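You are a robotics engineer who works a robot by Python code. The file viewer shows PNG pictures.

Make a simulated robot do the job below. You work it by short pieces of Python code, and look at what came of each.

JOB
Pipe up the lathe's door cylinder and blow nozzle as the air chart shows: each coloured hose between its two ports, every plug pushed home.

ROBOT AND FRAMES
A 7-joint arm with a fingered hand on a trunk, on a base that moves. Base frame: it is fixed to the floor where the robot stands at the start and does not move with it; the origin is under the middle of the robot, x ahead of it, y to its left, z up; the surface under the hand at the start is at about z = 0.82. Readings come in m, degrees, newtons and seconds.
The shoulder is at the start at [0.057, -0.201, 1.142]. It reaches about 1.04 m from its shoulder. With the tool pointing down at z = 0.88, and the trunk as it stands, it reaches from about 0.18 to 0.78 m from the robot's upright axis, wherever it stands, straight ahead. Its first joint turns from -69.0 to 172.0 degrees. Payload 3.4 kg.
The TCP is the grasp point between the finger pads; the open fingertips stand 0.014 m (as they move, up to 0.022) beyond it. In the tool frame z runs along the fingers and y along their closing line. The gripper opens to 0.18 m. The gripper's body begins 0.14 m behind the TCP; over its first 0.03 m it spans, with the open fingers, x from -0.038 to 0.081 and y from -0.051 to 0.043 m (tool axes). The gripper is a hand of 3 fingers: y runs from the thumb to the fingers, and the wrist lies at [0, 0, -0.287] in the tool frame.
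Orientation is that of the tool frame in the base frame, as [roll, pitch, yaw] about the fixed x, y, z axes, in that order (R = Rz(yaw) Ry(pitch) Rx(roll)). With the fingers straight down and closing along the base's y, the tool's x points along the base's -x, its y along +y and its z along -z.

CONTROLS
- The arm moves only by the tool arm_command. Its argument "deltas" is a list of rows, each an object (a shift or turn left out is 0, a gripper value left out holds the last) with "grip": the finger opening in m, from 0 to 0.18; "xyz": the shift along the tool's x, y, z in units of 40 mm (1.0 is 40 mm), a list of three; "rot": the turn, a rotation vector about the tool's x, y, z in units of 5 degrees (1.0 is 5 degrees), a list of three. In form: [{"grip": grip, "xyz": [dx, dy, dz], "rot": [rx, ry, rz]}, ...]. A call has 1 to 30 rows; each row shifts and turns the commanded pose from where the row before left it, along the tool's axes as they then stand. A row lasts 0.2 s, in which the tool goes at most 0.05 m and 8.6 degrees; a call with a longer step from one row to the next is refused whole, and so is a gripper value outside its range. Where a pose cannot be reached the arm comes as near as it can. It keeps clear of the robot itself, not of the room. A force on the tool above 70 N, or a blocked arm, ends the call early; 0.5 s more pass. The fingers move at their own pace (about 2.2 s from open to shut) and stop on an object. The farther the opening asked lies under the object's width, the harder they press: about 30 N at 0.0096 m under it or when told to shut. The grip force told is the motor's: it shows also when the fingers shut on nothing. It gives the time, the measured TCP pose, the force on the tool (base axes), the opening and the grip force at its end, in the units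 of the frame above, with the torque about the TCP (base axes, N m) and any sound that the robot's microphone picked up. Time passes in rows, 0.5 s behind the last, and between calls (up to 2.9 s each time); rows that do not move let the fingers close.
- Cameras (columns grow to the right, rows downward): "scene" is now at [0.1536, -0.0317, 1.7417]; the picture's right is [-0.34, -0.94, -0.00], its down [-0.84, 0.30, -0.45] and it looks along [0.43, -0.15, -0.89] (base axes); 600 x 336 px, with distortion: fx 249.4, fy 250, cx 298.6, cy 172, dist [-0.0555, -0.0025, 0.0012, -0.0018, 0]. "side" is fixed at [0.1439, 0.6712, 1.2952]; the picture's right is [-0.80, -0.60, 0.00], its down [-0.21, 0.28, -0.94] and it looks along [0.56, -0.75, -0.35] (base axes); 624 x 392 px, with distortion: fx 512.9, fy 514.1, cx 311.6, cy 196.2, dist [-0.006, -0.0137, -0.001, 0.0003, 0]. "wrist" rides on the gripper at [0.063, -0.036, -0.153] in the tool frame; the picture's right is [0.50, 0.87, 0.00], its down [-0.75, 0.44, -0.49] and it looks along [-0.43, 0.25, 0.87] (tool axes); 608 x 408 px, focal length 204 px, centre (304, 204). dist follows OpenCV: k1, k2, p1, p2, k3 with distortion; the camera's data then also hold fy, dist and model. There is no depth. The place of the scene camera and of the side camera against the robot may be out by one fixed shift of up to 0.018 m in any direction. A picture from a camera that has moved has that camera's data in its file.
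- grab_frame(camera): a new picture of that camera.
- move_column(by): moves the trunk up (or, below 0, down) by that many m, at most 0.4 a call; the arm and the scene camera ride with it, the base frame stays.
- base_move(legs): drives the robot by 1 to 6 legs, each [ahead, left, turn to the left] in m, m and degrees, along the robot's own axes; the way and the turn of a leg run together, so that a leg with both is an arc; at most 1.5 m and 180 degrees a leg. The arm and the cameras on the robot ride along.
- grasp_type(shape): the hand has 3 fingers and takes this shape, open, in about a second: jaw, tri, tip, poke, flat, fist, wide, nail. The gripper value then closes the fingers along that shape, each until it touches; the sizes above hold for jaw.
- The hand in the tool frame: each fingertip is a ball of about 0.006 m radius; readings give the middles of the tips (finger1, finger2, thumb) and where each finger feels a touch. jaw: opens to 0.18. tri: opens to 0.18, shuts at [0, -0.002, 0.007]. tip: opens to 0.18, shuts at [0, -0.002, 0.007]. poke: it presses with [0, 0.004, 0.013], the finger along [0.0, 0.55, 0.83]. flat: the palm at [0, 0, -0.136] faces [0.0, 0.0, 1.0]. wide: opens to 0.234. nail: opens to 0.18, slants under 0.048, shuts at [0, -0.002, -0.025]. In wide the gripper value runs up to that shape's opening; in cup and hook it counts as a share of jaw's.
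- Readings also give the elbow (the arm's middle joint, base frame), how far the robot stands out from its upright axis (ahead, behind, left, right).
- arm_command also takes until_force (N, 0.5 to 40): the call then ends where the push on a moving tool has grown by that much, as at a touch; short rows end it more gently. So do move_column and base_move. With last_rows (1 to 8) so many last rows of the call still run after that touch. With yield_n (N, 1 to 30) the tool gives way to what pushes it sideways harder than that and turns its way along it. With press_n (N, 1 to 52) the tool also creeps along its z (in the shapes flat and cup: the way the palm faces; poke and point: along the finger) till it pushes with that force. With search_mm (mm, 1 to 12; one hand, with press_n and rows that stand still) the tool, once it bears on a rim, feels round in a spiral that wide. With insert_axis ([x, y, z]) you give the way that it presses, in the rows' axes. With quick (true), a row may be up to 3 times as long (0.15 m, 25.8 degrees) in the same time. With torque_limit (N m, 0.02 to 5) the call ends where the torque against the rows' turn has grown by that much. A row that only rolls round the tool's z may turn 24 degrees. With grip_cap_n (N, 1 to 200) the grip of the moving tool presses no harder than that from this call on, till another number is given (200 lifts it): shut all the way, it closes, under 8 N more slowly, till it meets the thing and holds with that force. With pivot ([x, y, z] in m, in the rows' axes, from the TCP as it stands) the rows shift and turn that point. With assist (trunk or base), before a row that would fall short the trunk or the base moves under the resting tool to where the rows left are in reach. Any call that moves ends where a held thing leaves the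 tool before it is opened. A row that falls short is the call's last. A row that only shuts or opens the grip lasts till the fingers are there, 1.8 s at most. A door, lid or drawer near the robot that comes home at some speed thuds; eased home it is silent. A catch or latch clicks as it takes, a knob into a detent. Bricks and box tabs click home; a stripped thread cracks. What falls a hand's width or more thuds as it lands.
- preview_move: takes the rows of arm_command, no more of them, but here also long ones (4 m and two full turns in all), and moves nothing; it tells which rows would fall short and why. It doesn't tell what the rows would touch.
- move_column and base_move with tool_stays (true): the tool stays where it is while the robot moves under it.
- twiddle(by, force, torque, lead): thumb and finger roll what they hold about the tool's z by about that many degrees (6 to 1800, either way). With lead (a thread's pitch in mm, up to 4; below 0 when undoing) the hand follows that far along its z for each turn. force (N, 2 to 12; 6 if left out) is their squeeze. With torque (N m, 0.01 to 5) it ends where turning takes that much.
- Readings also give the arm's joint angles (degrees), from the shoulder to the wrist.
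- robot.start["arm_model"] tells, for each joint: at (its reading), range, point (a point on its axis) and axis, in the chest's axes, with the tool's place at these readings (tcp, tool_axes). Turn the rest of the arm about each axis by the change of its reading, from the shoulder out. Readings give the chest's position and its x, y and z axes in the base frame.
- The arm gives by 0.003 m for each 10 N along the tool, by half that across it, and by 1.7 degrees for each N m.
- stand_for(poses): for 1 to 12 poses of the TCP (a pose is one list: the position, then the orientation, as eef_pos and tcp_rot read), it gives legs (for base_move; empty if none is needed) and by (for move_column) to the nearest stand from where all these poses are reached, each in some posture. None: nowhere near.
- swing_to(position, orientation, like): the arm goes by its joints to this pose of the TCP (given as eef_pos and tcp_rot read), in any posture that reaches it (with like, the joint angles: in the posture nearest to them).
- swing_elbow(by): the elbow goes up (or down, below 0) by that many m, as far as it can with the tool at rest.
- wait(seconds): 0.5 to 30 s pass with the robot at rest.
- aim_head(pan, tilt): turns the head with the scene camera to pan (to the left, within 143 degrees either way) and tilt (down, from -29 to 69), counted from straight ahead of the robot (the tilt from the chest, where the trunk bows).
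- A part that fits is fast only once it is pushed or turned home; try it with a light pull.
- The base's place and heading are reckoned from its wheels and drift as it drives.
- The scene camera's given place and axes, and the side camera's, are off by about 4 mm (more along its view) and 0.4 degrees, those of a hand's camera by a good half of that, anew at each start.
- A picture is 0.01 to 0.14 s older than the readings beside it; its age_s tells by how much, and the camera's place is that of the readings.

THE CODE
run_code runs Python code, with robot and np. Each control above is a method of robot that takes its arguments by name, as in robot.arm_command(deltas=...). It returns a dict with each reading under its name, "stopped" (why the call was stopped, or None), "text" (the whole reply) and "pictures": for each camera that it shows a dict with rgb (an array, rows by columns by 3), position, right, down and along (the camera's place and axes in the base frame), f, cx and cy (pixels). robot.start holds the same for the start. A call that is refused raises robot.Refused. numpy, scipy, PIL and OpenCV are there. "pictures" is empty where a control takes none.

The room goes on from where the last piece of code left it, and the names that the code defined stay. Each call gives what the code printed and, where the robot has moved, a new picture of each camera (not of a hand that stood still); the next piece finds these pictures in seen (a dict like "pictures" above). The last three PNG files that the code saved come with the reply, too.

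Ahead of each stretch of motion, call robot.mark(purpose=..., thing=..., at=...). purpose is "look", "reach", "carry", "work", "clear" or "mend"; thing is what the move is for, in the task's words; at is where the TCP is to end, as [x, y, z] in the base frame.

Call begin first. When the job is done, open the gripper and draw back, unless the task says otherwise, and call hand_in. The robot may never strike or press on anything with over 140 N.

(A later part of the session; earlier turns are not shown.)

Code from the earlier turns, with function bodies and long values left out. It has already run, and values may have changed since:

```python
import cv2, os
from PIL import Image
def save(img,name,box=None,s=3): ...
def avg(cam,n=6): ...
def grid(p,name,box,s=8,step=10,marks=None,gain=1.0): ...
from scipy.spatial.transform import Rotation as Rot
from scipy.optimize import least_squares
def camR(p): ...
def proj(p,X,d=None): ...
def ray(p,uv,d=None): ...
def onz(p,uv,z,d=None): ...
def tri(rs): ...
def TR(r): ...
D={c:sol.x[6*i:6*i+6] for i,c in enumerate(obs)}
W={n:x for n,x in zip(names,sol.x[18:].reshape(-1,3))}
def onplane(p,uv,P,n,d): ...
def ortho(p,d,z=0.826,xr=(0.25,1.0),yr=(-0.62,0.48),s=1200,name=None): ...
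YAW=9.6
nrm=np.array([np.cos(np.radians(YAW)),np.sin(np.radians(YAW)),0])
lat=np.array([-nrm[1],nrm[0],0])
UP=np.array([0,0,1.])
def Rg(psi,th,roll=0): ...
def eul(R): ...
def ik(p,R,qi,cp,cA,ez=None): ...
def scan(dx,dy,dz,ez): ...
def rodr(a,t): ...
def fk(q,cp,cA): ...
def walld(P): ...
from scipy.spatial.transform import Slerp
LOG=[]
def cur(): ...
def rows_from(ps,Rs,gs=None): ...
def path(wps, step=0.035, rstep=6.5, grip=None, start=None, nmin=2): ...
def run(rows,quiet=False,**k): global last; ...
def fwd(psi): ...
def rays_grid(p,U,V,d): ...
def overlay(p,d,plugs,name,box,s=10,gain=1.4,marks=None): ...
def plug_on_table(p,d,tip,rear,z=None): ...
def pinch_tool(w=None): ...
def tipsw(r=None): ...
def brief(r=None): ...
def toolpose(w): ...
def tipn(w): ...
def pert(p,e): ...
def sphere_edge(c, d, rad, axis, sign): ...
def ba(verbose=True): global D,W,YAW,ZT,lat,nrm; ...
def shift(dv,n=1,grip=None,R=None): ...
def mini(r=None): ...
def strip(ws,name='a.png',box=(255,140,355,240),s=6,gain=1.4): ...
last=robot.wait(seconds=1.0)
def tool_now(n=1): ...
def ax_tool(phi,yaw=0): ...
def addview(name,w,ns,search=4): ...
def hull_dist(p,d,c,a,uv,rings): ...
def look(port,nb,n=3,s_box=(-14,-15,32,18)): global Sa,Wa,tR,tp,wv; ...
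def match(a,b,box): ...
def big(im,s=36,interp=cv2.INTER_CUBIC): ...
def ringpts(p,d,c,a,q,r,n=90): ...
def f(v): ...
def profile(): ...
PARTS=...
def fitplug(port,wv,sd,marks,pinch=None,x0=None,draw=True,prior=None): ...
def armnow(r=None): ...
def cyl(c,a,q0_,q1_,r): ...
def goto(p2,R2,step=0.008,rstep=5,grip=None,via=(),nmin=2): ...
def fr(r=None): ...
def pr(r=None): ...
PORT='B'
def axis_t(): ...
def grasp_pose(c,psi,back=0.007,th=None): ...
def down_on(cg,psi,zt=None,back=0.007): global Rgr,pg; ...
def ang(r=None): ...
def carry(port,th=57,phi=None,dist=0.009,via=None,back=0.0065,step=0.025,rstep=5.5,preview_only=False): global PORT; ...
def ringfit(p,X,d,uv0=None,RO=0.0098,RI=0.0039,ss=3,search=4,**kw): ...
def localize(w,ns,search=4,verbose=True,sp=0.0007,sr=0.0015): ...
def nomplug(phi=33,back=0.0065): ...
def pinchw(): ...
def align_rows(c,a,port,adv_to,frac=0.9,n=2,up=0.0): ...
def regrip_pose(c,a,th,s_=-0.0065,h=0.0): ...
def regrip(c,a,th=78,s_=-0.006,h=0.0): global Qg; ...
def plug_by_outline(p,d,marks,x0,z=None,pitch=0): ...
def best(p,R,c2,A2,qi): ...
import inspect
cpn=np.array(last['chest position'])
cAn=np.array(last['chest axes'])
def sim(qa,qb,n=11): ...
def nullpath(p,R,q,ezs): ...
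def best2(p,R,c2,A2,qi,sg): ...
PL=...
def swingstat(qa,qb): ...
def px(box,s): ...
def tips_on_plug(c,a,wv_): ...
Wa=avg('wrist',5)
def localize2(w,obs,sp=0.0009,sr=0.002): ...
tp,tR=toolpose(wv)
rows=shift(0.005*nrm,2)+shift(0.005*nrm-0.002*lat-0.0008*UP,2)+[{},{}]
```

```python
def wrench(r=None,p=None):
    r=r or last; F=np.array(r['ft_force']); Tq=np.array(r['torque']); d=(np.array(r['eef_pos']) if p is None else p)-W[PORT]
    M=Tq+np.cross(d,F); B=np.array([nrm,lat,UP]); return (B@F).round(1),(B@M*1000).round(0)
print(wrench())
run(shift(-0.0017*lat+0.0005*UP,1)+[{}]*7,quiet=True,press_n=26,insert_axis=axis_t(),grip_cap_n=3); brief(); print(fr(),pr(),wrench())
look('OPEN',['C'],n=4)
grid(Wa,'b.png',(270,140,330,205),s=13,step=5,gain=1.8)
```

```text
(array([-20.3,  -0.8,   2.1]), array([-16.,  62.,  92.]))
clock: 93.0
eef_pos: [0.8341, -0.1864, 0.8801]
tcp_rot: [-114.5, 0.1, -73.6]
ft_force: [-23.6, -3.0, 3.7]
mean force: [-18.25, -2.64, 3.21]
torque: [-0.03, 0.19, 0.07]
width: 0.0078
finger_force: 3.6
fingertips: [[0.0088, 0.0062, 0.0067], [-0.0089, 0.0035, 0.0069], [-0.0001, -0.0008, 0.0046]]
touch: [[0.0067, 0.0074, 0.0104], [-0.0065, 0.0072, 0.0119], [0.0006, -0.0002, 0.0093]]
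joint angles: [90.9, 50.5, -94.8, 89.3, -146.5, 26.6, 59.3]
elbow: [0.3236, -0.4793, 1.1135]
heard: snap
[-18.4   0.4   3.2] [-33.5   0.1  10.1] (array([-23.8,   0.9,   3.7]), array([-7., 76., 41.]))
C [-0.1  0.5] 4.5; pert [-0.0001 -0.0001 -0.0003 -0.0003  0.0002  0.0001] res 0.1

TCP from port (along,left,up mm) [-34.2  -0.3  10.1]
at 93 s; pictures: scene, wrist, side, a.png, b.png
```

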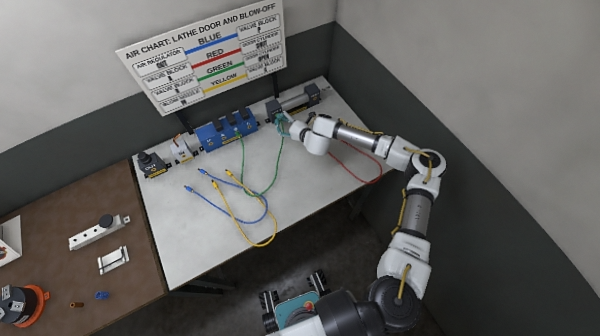

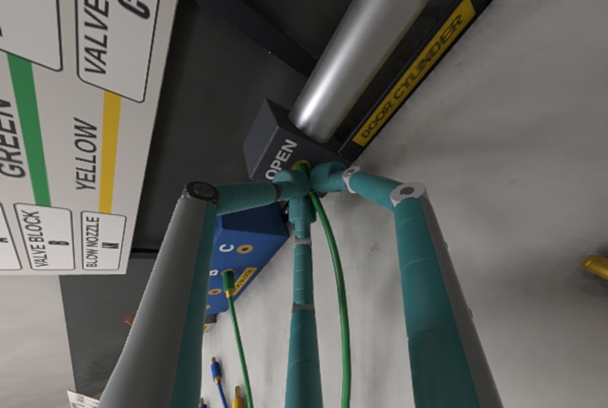

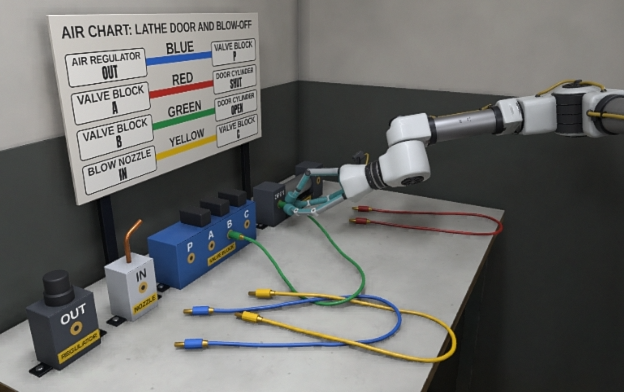

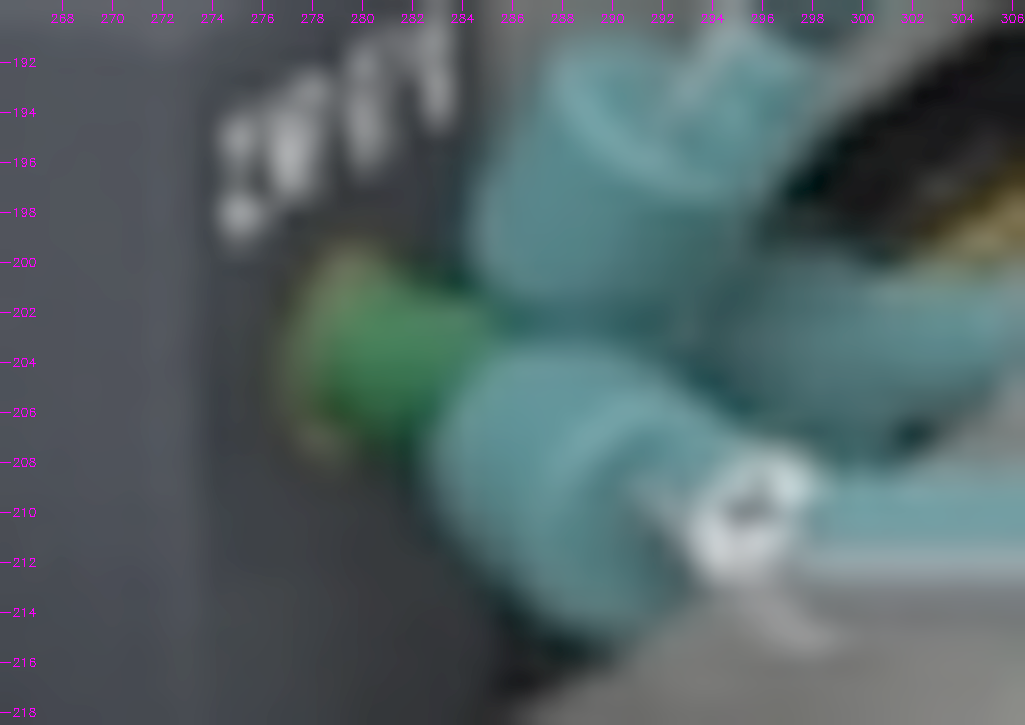

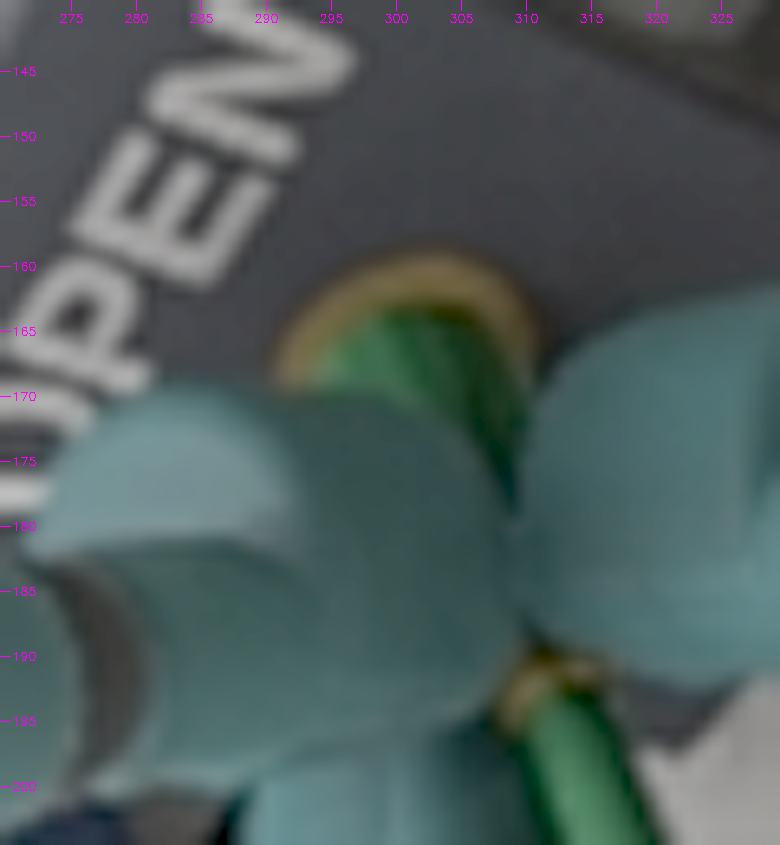

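```python
robot.mark(purpose='work',thing='light pull on green plug in OPEN',at=[float(v) for v in cur()[0]-0.008*nrm])
run(shift(-0.011*nrm-0.0035*UP,2)+shift(-0.006*nrm,2)+[{},{}],quiet=True,grip_cap_n=7); brief(); print(fr(),pr(),wrench())
look('OPEN',['C'],n=3)
grid(Wa,'b.png',(270,140,330,205),s=13,step=5,gain=1.8)
```

```text
clock: 94.4
eef_pos: [0.8271, -0.1895, 0.8759]
tcp_rot: [-113.9, -0.1, -73.8]
ft_force: [2.5, 0.3, 2.7]
mean force: [1.92, 0.66, 2.7]
torque: [0.03, -0.04, 0.01]
width: 0.0049
finger_force: 5.2
fingertips: [[0.0077, 0.0011, 0.0065], [-0.0076, 0.0003, 0.0058], [-0.0005, -0.0043, 0.0052]]
touch: [[0.0025, 0.0016, 0.0085], [-0.0047, -0.0002, 0.0069], -]
joint angles: [88.8, 52.0, -92.5, 91.8, -149.5, 27.8, 60.6]
elbow: [0.3177, -0.4828, 1.1062]
[2.  0.3 2.7] [-40.9  -1.8   5.9] (array([ 2.5, -0.1,  2.7]), array([19., 81., 19.]))
C [ 1.4 -0.6] 4.4; pert [ 0.0005 -0.0002  0.0001 -0.     -0.0003 -0.0007] res 0.3

TCP from port (along,left,up mm) [-40.3  -1.6   6.9]
at 94 s; pictures: scene, wrist, side, a.png, b.png
```

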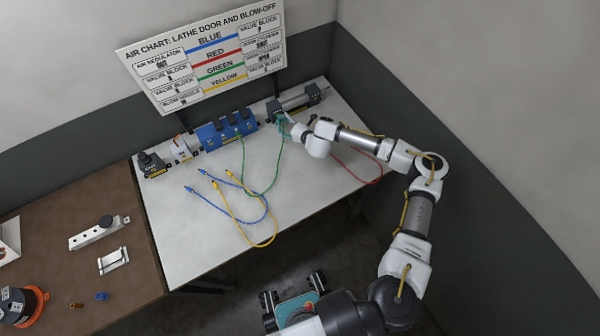

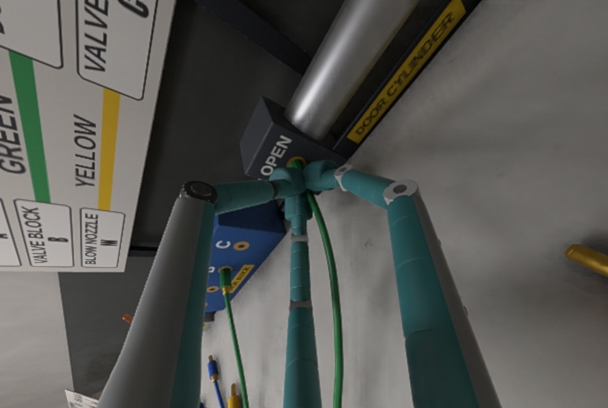

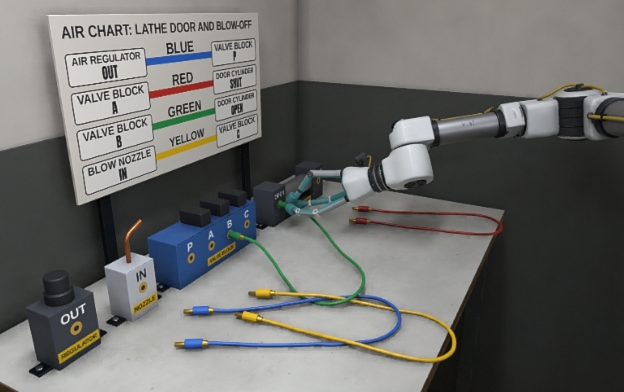

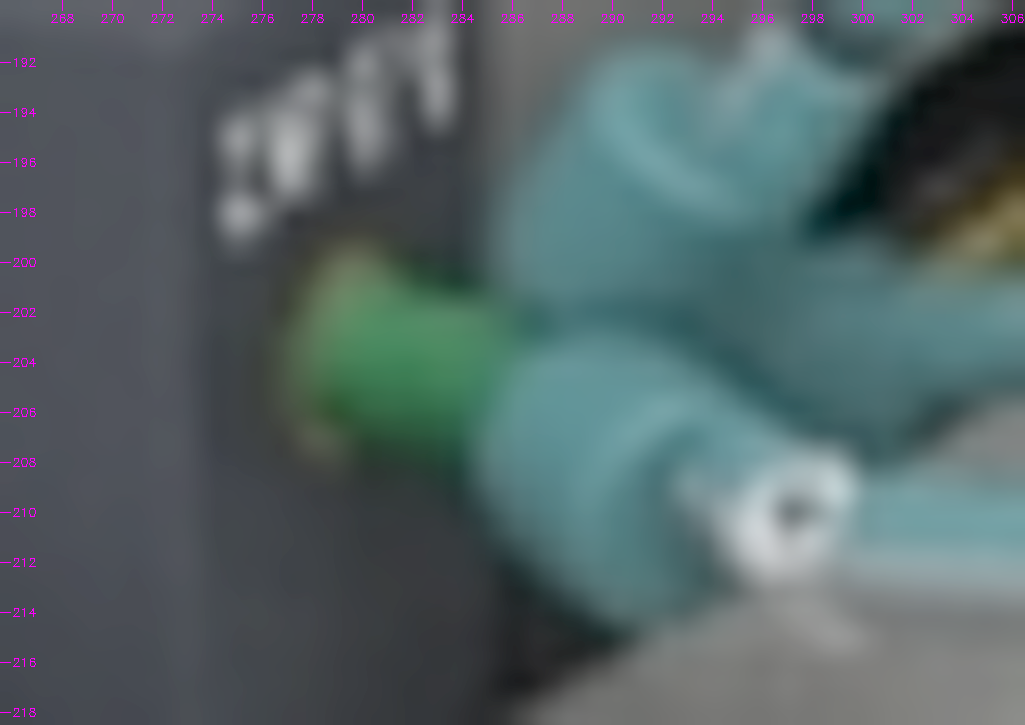

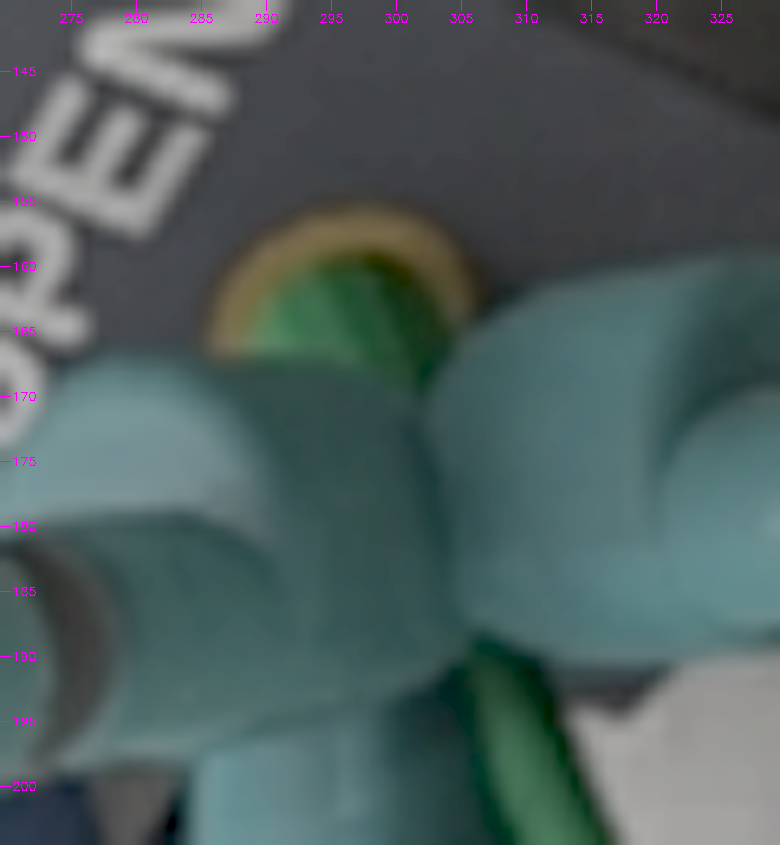

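```python
def emu(q,wps,c2,A2,n=8):
    p,R,_,_=fk(q,c2,A2); out=[]
    for p2,R2 in wps:
        sl=Slerp([0,1],Rot.from_matrix([R,R2]))
        for t in np.linspace(0,1,n+1)[1:]:
            q,e=ik(p+(p2-p)*t,sl(t).as_matrix(),q,c2,A2); out.append((q.copy(),e,fk(q,c2,A2)[2]))
        p,R=p2,R2
    return out
# validate on the logged moves
i0=[i for i,r in enumerate(LOG) if r['clock']==82.2][0]
for a,b in [(i0-4,i0-3),(i0-3,i0-2),(i0,i0+1)]:
    o=emu(np.array(LOG[a]['joint angles']),[TR(LOG[b])],cpn,cAn); print(o[-1][0].round(),LOG[b]['joint angles'])
def stand(dx,dy,dyaw,dz):
    Q=Rot.from_euler('z',dyaw,degrees=True).as_matrix()
    return Q@cpn+np.array([dx,dy,dz]),(Q@cAn.T).T
T={}
for k,(c,h) in PL.items():
    if k!='g2': T[k]=grasp_pose(np.r_[c,0.829],h,back=0.016)
for k in ['SHUT','C','A','P','IN','OUT']: T[k]=(W[k]-0.04*nrm+0.007*UP,Rg(YAW,65))
for st in [(0,0,0,0),(0,0.08,0,0),(0,0.08,0,-0.1),(0.04,0.08,10,-0.1),(0.04,0.08,10,0),(0.06,0.08,0,-0.1)]:
    c2,A2=stand(*st); print(st)
    for k,(p,R) in T.items():
        q,e=best2(p,R,c2,A2,[110,30,-120,90,-140,50,100],1); pts=fk(q,c2,A2)[2]
        if e>0.3 or k in('r1','r2','SHUT'): print('  %-7s'%k,q.round().astype(int),'cost %.1f'%e,'elb',pts[3].round(2),'wall %.2f'%walld(pts[3]),'wrist wall %.2f'%walld(pts[5]))
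```

```text
[  21.  -23.   27.  103. -164.   41.  -32.] [78.3, 27.1, -72.6, 92.1, -164.0, 95.1, 83.2]
[  78.   27.  -77.   86. -164.   88.   85.] [82.0, 26.7, -82.2, 86.1, -160.7, 87.7, 88.1]
[  91.   51.  -94.   96. -149.   39.   66.] [91.1, 51.4, -93.1, 97.0, -149.2, 40.0, 65.8]
(0, 0, 0, 0)
  r1      [ 131   60 -152  100 -149    0   72] cost 11.9 elb [ 0.24 -0.53  1.23] wall 0.11 wrist wall 0.18
  r2      [ 130   58 -155   88 -157  -10   82] cost 19.2 elb [ 0.26 -0.52  1.24] wall 0.12 wrist wall 0.11
  SHUT    [ 112   52 -131   74 -146    4   76] cost 2.7 elb [ 0.31 -0.49  1.19] wall 0.13 wrist wall 0.15
  C       [ 111   27 -122   97 -159   49  105] cost 2.2 elb [ 0.41 -0.35  1.21] wall 0.26 wrist wall 0.48
  A       [ 115    6 -129   92 -151   54  117] cost 0.5 elb [ 0.43 -0.22  1.25] wall 0.38 wrist wall 0.60
  IN      [ 103  -10 -112   73 -148   64  101] cost 0.6 elb [ 0.43 -0.11  1.17] wall 0.49 wrist wall 0.78
  OUT     [  95  -27 -104   48 -150   63   90] cost 6.2 elb [0.38 0.   1.12] wall 0.61 wrist wall 0.91
(0, 0.08, 0, 0)
  r1      [ 136   62 -160   93 -159  -10   80] cost 22.3 elb [ 0.22 -0.46  1.24] wall 0.18 wrist wall 0.18
  r2      [ 129   61 -155   79 -165  -20   88] cost 28.7 elb [ 0.24 -0.45  1.22] wall 0.19 wrist wall 0.11
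  y1      [ 116   19 -128  115 -152   63  117] cost 0.6 elb [ 0.41 -0.22  1.25] wall 0.38 wrist wall 0.63
  y2      [ 118    7 -128  116 -150   65  123] cost 0.3 elb [ 0.42 -0.14  1.27] wall 0.46 wrist wall 0.69
  SHUT    [ 114   52 -138   65 -153   -7   86] cost 9.2 elb [ 0.3  -0.41  1.2 ] wall 0.21 wrist wall 0.15
  C       [  67   45  -63   99 -157   49   54] cost 1.8 elb [ 0.32 -0.37  1.01] wall 0.25 wrist wall 0.48
  A       [ 115   19 -128   99 -157   53  114] cost 1.8 elb [ 0.42 -0.22  1.24] wall 0.38 wrist wall 0.60
  P       [ 116    9 -129   96 -153   55  117] cost 0.9 elb [ 0.43 -0.16  1.25] wall 0.44 wrist wall 0.66
  OUT     [ 100  -15 -108   68 -149   67   98] cost 1.7 elb [0.42 0.01 1.15] wall 0.61 wrist wall 0.91
(0, 0.08, 0, -0.1)
  r1      [ 90  82 -94  92 -58  27 -40] cost 0.0 elb [ 0.14 -0.5   1.03] wall 0.15 wrist wall 0.18
  r2      [ 147   55 -170   84 -167  -22   98] cost 41.5 elb [ 0.22 -0.43  1.2 ] wall 0.20 wrist wall 0.11
  SHUT    [ 133   47 -155   70 -157   -8  102] cost 17.5 elb [ 0.29 -0.39  1.18] wall 0.23 wrist wall 0.15
  OUT     [ 104  -11  -97   72 -146   72   88] cost 0.6 elb [ 0.43 -0.02  1.09] wall 0.58 wrist wall 0.91
(0.04, 0.08, 10, -0.1)
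  r1      [ 131  107 -126  101  -72   36  -34] cost 0.0 elb [ 0.13 -0.49  0.98] wall 0.16 wrist wall 0.18
  r2      [ 127  102 -127   88  -55   36  -51] cost 0.0 elb [ 0.16 -0.49  1.  ] wall 0.16 wrist wall 0.11
  y1      [ 131   35 -127  130 -140   70  112] cost 0.4 elb [ 0.45 -0.25  1.21] wall 0.34 wrist wall 0.63
  y2      [ 134   18 -127  130 -137   70  123] cost 0.4 elb [ 0.45 -0.15  1.25] wall 0.45 wrist wall 0.69
  SHUT    [ 53  85 -52  79 -73  20 -21] cost 0.0 elb [ 0.25 -0.47  1.02] wall 0.16 wrist wall 0.15
(0.04, 0.08, 10, 0)
  r1      [ 108  101 -130  102  -34   12  -71] cost 0.7 elb [ 0.15 -0.49  1.11] wall 0.16 wrist wall 0.18
  r2      [ -13  110  -18   89 -155  -21   75] cost 17.8 elb [ 0.26 -0.46  1.25] wall 0.18 wrist wall 0.11
  b2      [  71   38  -76  118 -154   59   56] cost 1.0 elb [ 0.46 -0.27  1.01] wall 0.33 wrist wall 0.69
  y1      [ 116   32 -129  128 -155   75  119] cost 1.3 elb [ 0.48 -0.23  1.23] wall 0.36 wrist wall 0.63
  y2      [ 118   17 -129  127 -151   77  127] cost 0.7 elb [ 0.5  -0.13  1.26] wall 0.46 wrist wall 0.69
  SHUT    [ 136   73 -157   80 -152   -2   78] cost 14.5 elb [ 0.31 -0.45  1.2 ] wall 0.18 wrist wall 0.15
  C       [  44   57  -38  114 -160   56   52] cost 2.5 elb [ 0.34 -0.39  0.98] wall 0.23 wrist wall 0.48
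  A       [ 116   34 -129  114 -161   64  114] cost 2.8 elb [ 0.48 -0.25  1.23] wall 0.35 wrist wall 0.60
  P       [ 117   23 -130  111 -156   67  119] cost 1.5 elb [ 0.49 -0.18  1.25] wall 0.41 wrist wall 0.66
(0.06, 0.08, 0, -0.1)
  r1      [ 116   91 -121  102  -61   26  -38] cost 0.0 elb [ 0.14 -0.51  1.03] wall 0.15 wrist wall 0.18
  r2      [ 101   88 -109   89  -44   29  -56] cost 0.0 elb [ 0.16 -0.5   1.04] wall 0.14 wrist wall 0.11
  SHUT    [ 143   54 -161   83 -154   -3   94] cost 18.2 elb [ 0.3  -0.43  1.19] wall 0.20 wrist wall 0.15
  OUT     [ 106  -11  -97   82 -146   80   93] cost 0.6 elb [ 0.48 -0.02  1.1 ] wall 0.57 wrist wall 0.91
at 94 s; pictures: none, as the robot has not moved
```

```python
Sc=avg('scene',8)
im=ortho(Sc,D['scene'],z=0.03,xr=(-0.35,0.75),yr=(-0.7,0.8),s=650)
im=(255*(im/255.)**(1/2.0)).astype(np.uint8)
def toim(P): return (int((0.8-P[1])*650),int((0.75-P[0])*650))
for st,col in [((0,0,0),(0,255,0)),((0.04,0.08,10),(255,0,0))]:
    Q=Rot.from_euler('z',st[2],degrees=True).as_matrix()
    pts=[toim(Q@np.array([x,y,0])+[st[0],st[1],0]) for x,y in [(0.255,0.237),(0.255,-0.237),(-0.255,-0.237),(-0.255,0.237)]]
    cv2.polylines(im,[np.array(pts)],True,col,1)
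Image.fromarray(im).save('a.png')
```

```text
at 94 s; pictures: a.png
```

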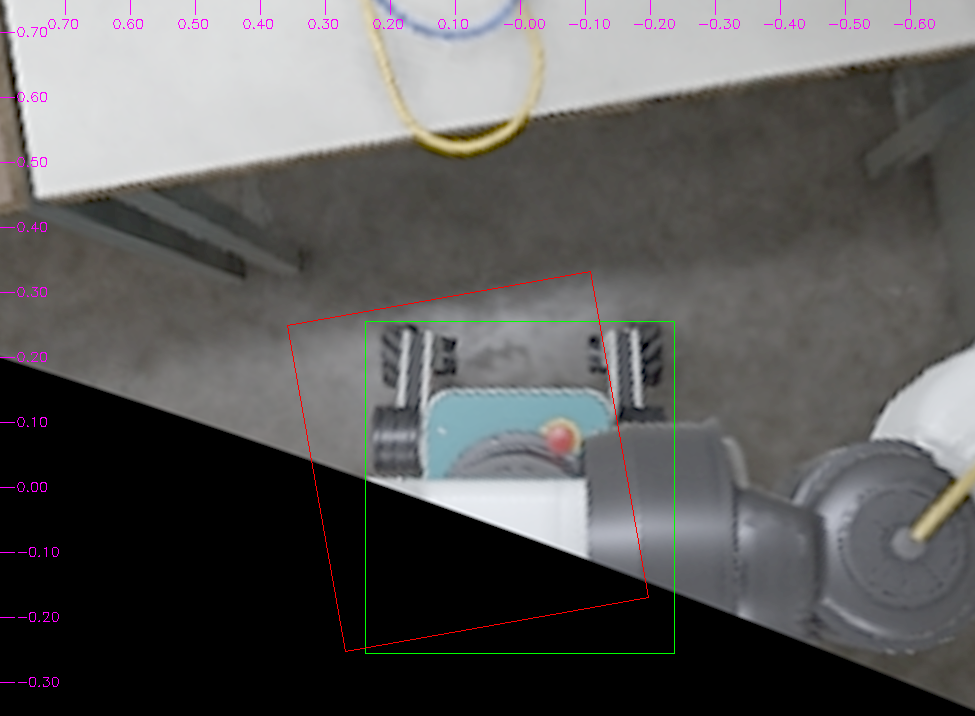

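```python
p0,R0=cur()
pR=np.array([0.69,-0.16,0.945]); RR=Rg(3,57)
rows=[{'grip':0.034}]+path([(p0-0.010*nrm+0.016*UP,R0),(p0-0.04*nrm+0.05*UP,Rg(12,61)),(pR,RR)],step=0.03,rstep=6)
t=robot.preview_move(deltas=rows)['text']; print(len(rows),t)
o=emu(np.array(last['joint angles']),[(p0-0.04*nrm+0.05*UP,Rg(12,61)),(pR,RR)],cpn,cAn)
print([round(walld(k[2][3]),3) for k in o],o[-1][0].round())
if t.startswith('every'):
    robot.mark(purpose='clear',thing='green plug in door cylinder OPEN',at=[float(v) for v in pR])
    run(rows,quiet=True,grip_cap_n=4); brief()
```

```text
8 every row is in reach
fingertips at the last pose, as now bent (base frame): [[0.695, -0.166, 0.94], [0.695, -0.151, 0.941], [0.696, -0.158, 0.944]]
[np.float64(0.137), np.float64(0.135), np.float64(0.133), np.float64(0.131), np.float64(0.13), np.float64(0.128), np.float64(0.127), np.float64(0.125), np.float64(0.124), np.float64(0.124), np.float64(0.124), np.float64(0.124), np.float64(0.124), np.float64(0.125), np.float64(0.127), np.float64(0.129)] [  99.   55.  -90.  119. -142.   67.   73.]
clock: 97.2
eef_pos: [0.6911, -0.1587, 0.9444]
tcp_rot: [-123.4, -0.1, -86.7]
ft_force: [0.0, -0.2, -0.3]
torque: [0.02, 0.02, 0.02]
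width: 0.0333
finger_force: 0.1
fingertips: [[0.0198, 0.0115, 0.0075], [-0.0197, 0.0118, 0.0071], [-0.001, -0.0228, 0.0071]]
joint angles: [99.3, 54.1, -90.6, 119.8, -141.6, 67.8, 73.4]
elbow: [0.3068, -0.4953, 1.1549]
at 97 s; pictures: scene, wrist, side
```

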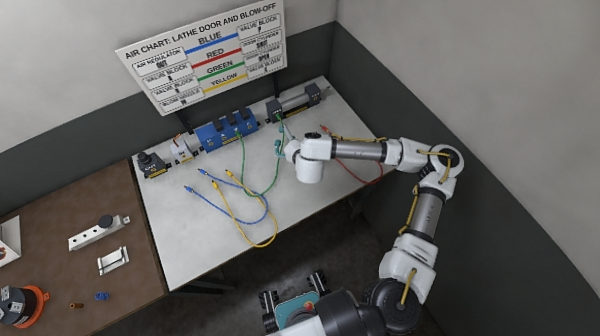

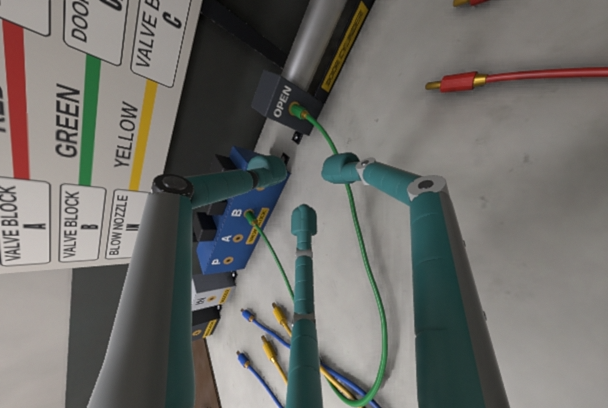

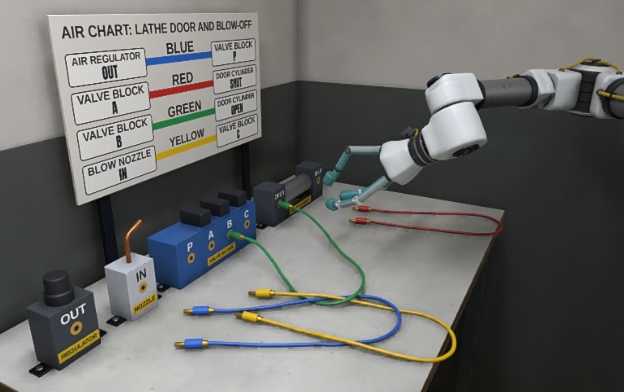

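```python
robot.mark(purpose='reach',thing='yellow hose plug for valve C',at=[0.665,0.068,0.835])
r=robot.base_move(legs=[[0.045,0.077,10]]); last=r; LOG.append(r); print(r['text'])
if not r['stopped']:
    r=robot.move_column(by=-0.1,tool_stays=True); last=r; LOG.append(r); print(r['text'])
```

```text
clock: 99.0
eef_pos: [0.7454, 0.0466, 0.9445]
tcp_rot: [-123.5, -0.2, -76.7]
ft_force: [0.0, 0.5, 0.7]
torque: [-0.03, -0.02, 0.01]
width: 0.0333
finger_force: 0.0
shape: jaw
fingertips: [[0.0198, 0.0115, 0.0075], [-0.0197, 0.0118, 0.0071], [-0.001, -0.0228, 0.0071]]
joint angles: [99.3, 54.0, -90.5, 119.8, -141.5, 67.9, 73.4]
elbow: [0.4263, -0.3512, 1.1555]
trunk travel left (down, up): [-0.252, 0.29]
robot x, y, heading: [0.0399, 0.08, 10.1]
stands out: [0.718, 0.273, 0.268, 0.566]
chest position: [0.0774, 0.0815, 1.1464]
chest axes: [[0.9768, 0.1743, -0.1242], [-0.1751, 0.9845, 0.0041], [0.1229, 0.0178, 0.9923]]
head pan, tilt: [-19.9, 62.7]
clock: 101.0
eef_pos: [0.7444, 0.0443, 0.9448]
tcp_rot: [-123.3, -0.2, -76.6]
ft_force: [0.2, -0.2, -0.2]
torque: [0.01, 0.0, -0.01]
width: 0.0333
finger_force: 0.1
shape: jaw
fingertips: [[0.0198, 0.0115, 0.0075], [-0.0197, 0.0118, 0.0071], [-0.001, -0.0228, 0.0071]]
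joint angles: [114.8, 56.7, -81.5, 125.1, -128.4, 77.0, 67.9]
elbow: [0.4522, -0.3591, 1.087]
trunk travel left (down, up): [-0.152, 0.39]
robot x, y, heading: [0.0359, 0.081, 10.1]
stands out: [0.718, 0.272, 0.268, 0.582]
chest position: [0.1199, 0.089, 1.0482]
chest axes: [[0.9482, 0.1698, -0.2685], [-0.175, 0.9846, 0.0046], [0.2651, 0.0426, 0.9633]]
head pan, tilt: [-19.9, 62.8]
at 101 s; pictures: scene, wrist, side
```

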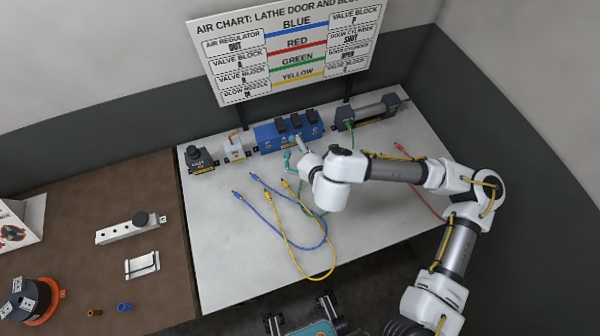

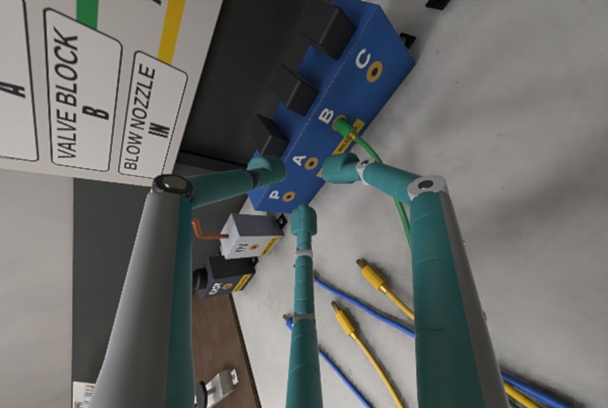

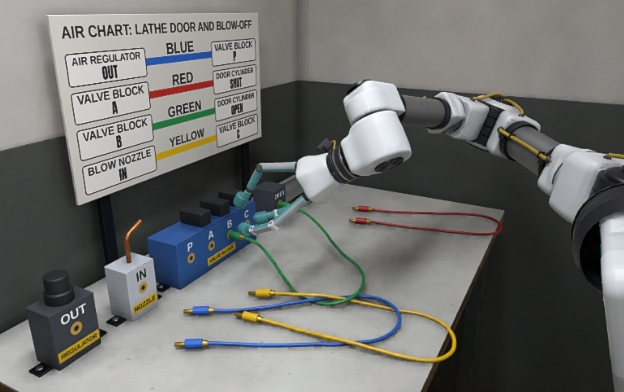

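```python
cpn=np.array(last['chest position']); cAn=np.array(last['chest axes'])
Wa=avg('wrist',6); Sa=avg('side',6); Sc=avg('scene',6)
obs={}
for n in ['C','A','P','IN','OUT']:
    uv,t,e=ringfit(Wa,W[n],D['wrist'],search=8); print(n,uv,t,e,proj(Wa,W[n],D['wrist'])[0])
    if uv is not None and e<12: obs[n]=(uv,0.2 if n in 'CAP' else 0.35)
wv=localize2(Wa,obs,sp=0.004,sr=0.004)
print(toolpose(wv)[0]-toolpose(Wa)[0],toolpose(Wa)[0]-cur()[0])
grid(Wa,'a.png',(200,40,420,320),s=4,step=20,marks=[proj(wv,W[n],D['wrist'])[0] for n in ['C','B','A','P','IN','OUT']])
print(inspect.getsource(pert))
for k,(p,R) in T.items():
    q,e=best2(p,R,cpn,cAn,[110,30,-120,90,-140,50,100] if k not in('r1','r2','SHUT') else [120,100,-120,90,-60,35,-40],1); pts=fk(q,cpn,cAn)[2]
    print('  %-7s'%k,q.round().astype(int),'cost %.1f'%e,'elb',pts[3].round(2),'wall %.2f'%walld(pts[3]))
```

```text
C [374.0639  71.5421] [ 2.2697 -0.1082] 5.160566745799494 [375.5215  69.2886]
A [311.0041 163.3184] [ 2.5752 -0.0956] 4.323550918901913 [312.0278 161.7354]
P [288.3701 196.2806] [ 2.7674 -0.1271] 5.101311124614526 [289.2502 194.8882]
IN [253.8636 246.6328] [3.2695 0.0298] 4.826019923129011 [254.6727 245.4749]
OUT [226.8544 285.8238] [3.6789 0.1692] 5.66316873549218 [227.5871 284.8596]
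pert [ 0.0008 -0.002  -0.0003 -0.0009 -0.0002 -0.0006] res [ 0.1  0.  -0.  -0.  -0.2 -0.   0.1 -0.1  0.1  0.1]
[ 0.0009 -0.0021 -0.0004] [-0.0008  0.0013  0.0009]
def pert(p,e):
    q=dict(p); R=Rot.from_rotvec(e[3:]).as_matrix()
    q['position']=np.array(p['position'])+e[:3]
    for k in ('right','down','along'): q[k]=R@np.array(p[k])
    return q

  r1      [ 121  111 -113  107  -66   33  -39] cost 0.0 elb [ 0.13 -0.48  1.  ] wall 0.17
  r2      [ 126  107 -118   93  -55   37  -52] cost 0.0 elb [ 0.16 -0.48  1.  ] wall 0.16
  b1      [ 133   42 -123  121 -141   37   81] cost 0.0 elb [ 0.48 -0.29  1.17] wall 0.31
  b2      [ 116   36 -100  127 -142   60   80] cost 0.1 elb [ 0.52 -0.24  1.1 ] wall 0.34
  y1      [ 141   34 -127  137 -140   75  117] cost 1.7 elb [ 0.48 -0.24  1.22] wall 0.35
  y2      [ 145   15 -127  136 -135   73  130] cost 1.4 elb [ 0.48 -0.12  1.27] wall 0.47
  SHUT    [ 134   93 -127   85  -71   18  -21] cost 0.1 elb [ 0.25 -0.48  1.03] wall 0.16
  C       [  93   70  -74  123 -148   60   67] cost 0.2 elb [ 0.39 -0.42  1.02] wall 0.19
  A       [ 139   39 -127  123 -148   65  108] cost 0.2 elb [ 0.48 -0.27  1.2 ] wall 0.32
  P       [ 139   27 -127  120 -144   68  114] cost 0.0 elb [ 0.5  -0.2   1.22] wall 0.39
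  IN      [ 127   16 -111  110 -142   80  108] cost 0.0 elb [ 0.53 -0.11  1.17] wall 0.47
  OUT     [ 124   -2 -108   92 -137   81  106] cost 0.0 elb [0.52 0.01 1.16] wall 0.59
at 101 s; pictures: a.png
```

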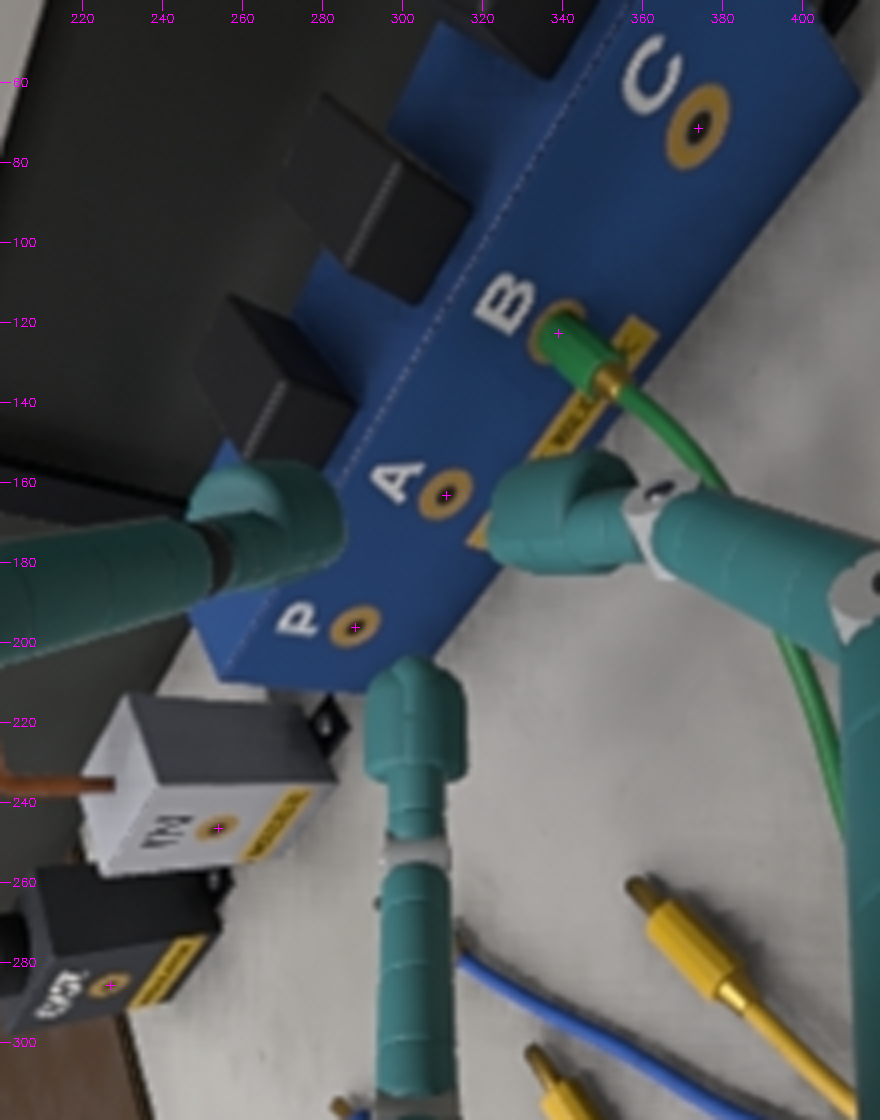

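```python
grid(Wa,'a.png',(345,250,405,310),s=14,step=5,gain=1.2)
grid(Sa,'b.png',(240,280,290,306),s=20,step=2,gain=1.1)
ortho(Sc,D['scene'],z=0.829,xr=(0.33,0.9),yr=(-0.25,0.42),s=1400,name='c.png');
```

```text
at 101 s; pictures: a.png, b.png, c.png
```

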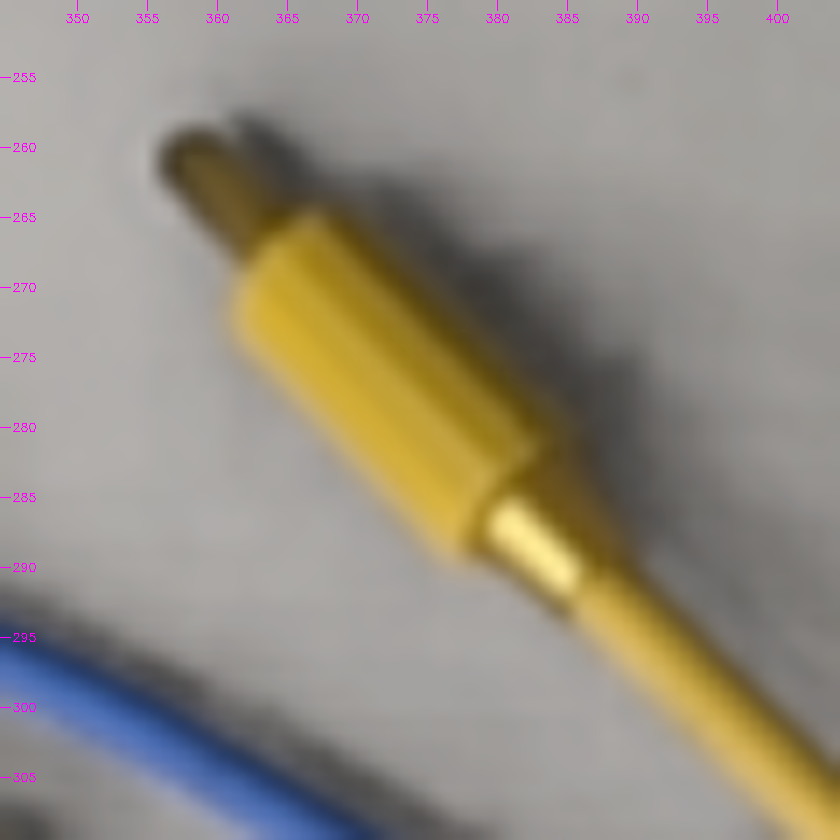

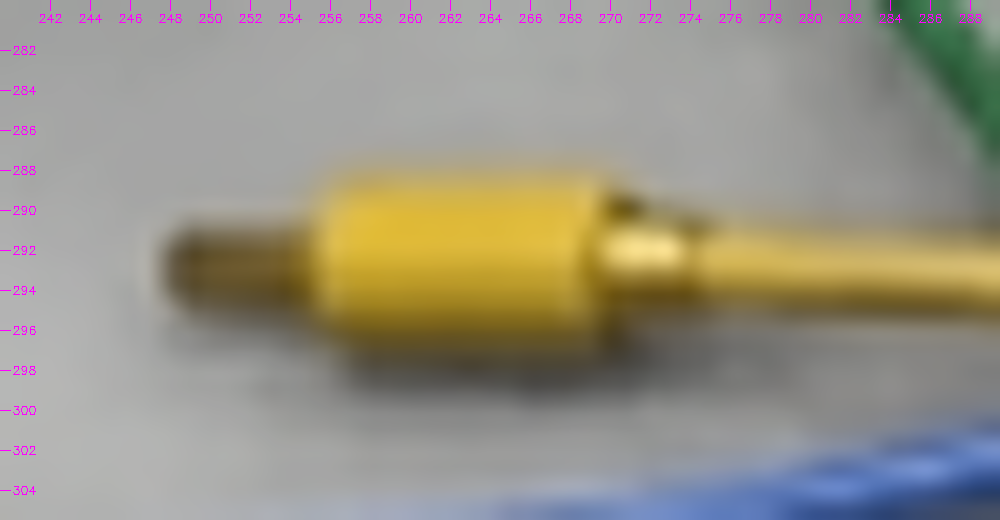

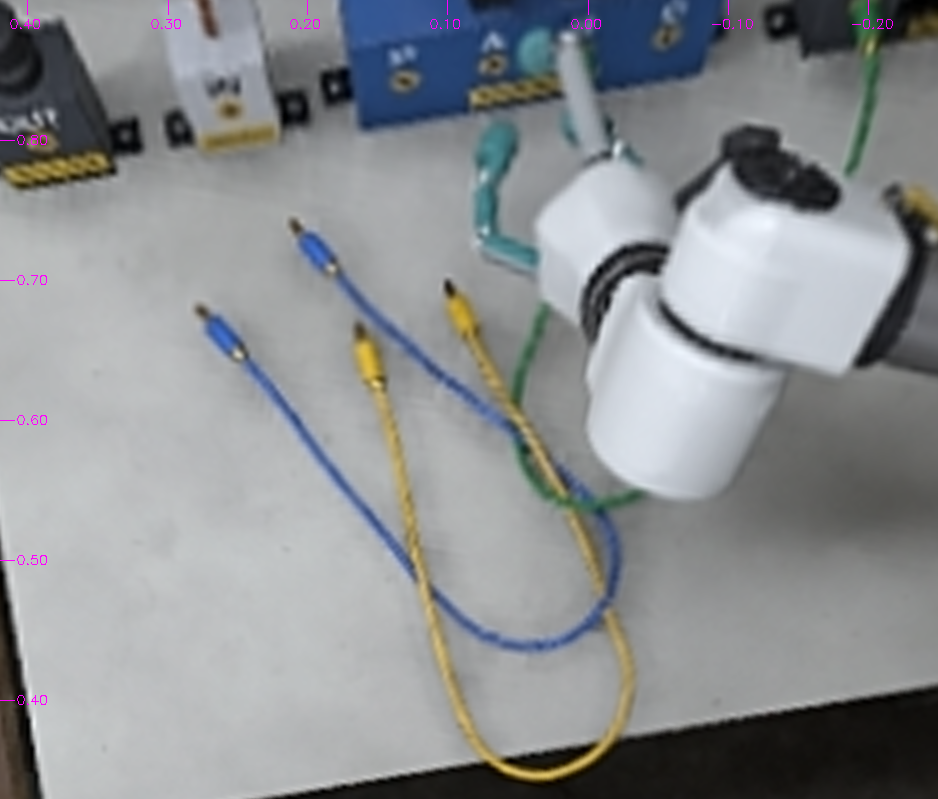

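```python
def fit_free(marks,x0,wv_=None,sd=None,draw=True,sz=0.6):
    wv_=wv if wv_ is None else wv_; sd=Sa if sd is None else sd
    def pose(x): return np.array(x[:3])/1000,np.cos(np.radians(x[4]))*fwd(x[3])+np.sin(np.radians(x[4]))*UP
    def f(x):
        c,a=pose(x); low=min((c[2]+a[2]*s_-r_*np.sqrt(1-a[2]**2)) for s_,r_ in profile())
        out=[(low-ZT)*1000/sz,x[4]/6]
        for m in marks:
            p,d=(wv_,D['wrist']) if m[0]=='w' else (sd,D['side'])
            if m[1]=='pt': out+=list((proj(p,c+a*m[3]/1000,d)[0]-m[2])/0.5)
            else: out.append(hull_dist(p,d,c,a,m[2],PARTS[m[1]])/0.4)
        return np.array(out)
    s=least_squares(f,x0,loss='soft_l1',f_scale=1.5); c,a=pose(s.x); print('centre,yaw,pitch',s.x.round(1),'res',s.fun.round(1))
    if draw:
        if any(m[0]=='w' for m in marks):
            u=proj(wv_,c,D['wrist'])[0]; overlay(wv_,D['wrist'],[(c,a)],'a.png',(u[0]-30,u[1]-30,u[0]+30,u[1]+30),s=9,gain=1.3)
        if any(m[0]=='s' for m in marks):
            u=proj(sd,c,D['side'])[0]; overlay(sd,D['side'],[(c,a)],'b.png',(u[0]-26,u[1]-14,u[0]+22,u[1]+14),s=14,gain=1.2)
    return c,a,s.x[3],s.x[4]
qw=px((345,250),14); qs=px((240,280),20)
marks=[('w','pin',qw(168,138)),('w','pin',qw(195,218)),('w','pin',qw(245,152)),('w','body',qw(232,335)),('w','body',qw(340,448)),('w','body',qw(445,555)),('w','body',qw(345,215)),('w','body',qw(450,315)),('w','body',qw(550,412)),('w','fer',qw(560,615)),('w','pt',qw(598,592),-20.4),
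 ('s','pin',qs(160,268)),('s','pin',qs(240,224)),('s','pin',qs(240,310)),('s','body',qs(370,168)),('s','body',qs(570,172)),('s','body',qs(370,345)),('s','body',qs(570,350)),('s','pt',qs(700,266),-20.4)]
cg,ag,psi,pit=fit_free(marks,[678,88,830,22,0])
```

```text
centre,yaw,pitch [673.4  89.9 830.   24.4  -6.9] res [-1.6 -1.2 -0.1 -1.   2.4  0.4 -0.1 -0.6 -0.7 -0.8 -0.4 -0.7 -1.1 -1.8  2.5 -0.4  1.7  1.2  1.   0.1  0.3  1.  -0. ]
at 101 s; pictures: a.png, b.png
```

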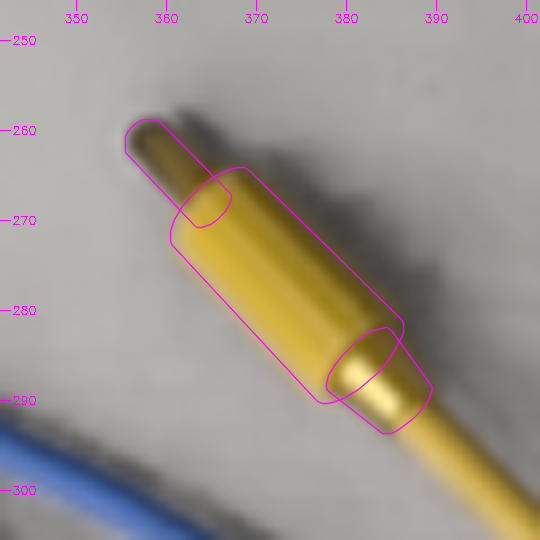

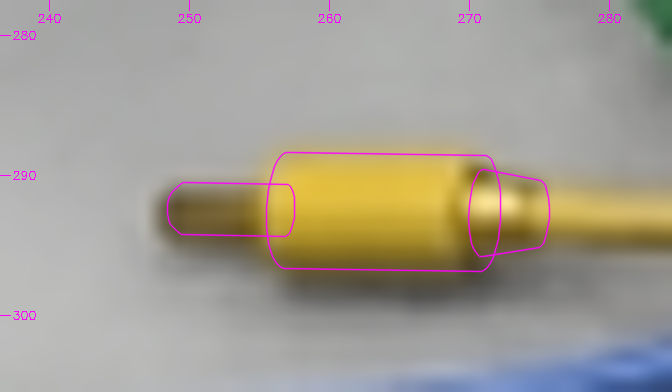

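```python
p_,R_=toolpose(Wa)
def onplane(uv,ang_):
    c,v=ray(Wa,uv,D['wrist']); c=R_.T@(c-p_); v=R_.T@v
    e=np.array([np.cos(np.radians(ang_)),np.sin(np.radians(ang_)),0]); n=np.array([-e[1],e[0],0])
    P=c-v*(c@n)/(v@n); return round(P@e*1000,1),round(P[2]*1000,1)
grid(Wa,'a.png',(310,130,470,240),s=6,step=10,gain=1.3)
for nm,uv in [('tip in',(322,170)),('tip end',(335,155)),('tip back',(355,155)),('dist joint',(364,166)),('link out',(400,167)),('link in',(392,195)),('knuckle',(426,190)),('knuckle out',(448,183))]:
    print(nm,onplane(uv,30))
for nm,uv in [('tip in',(285,170)),('dist joint',(253,178)),('knuckle',(172,190)),('knuckle out',(152,183))]:
    print('thumb',nm,onplane(uv,-90))
print(last['fingertips'])
```

```text
tip in (np.float64(18.8), np.float64(19.8))
tip end (np.float64(34.1), np.float64(38.9))
tip back (np.float64(48.3), np.float64(14.4))
dist joint (np.float64(48.6), np.float64(-12.6))
link out (np.float64(64.0), np.float64(-36.4))
link in (np.float64(50.8), np.float64(-58.5))
knuckle (np.float64(63.5), np.float64(-66.0))
knuckle out (np.float64(71.8), np.float64(-67.8))
thumb tip in (np.float64(18.2), np.float64(20.7))
thumb dist joint (np.float64(38.3), np.float64(-21.7))
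thumb knuckle (np.float64(65.3), np.float64(-68.1))
thumb knuckle out (np.float64(72.9), np.float64(-69.2))
[[0.0198, 0.0115, 0.0075], [-0.0197, 0.0118, 0.0071], [-0.001, -0.0228, 0.0071]]
at 101 s; pictures: a.png
```

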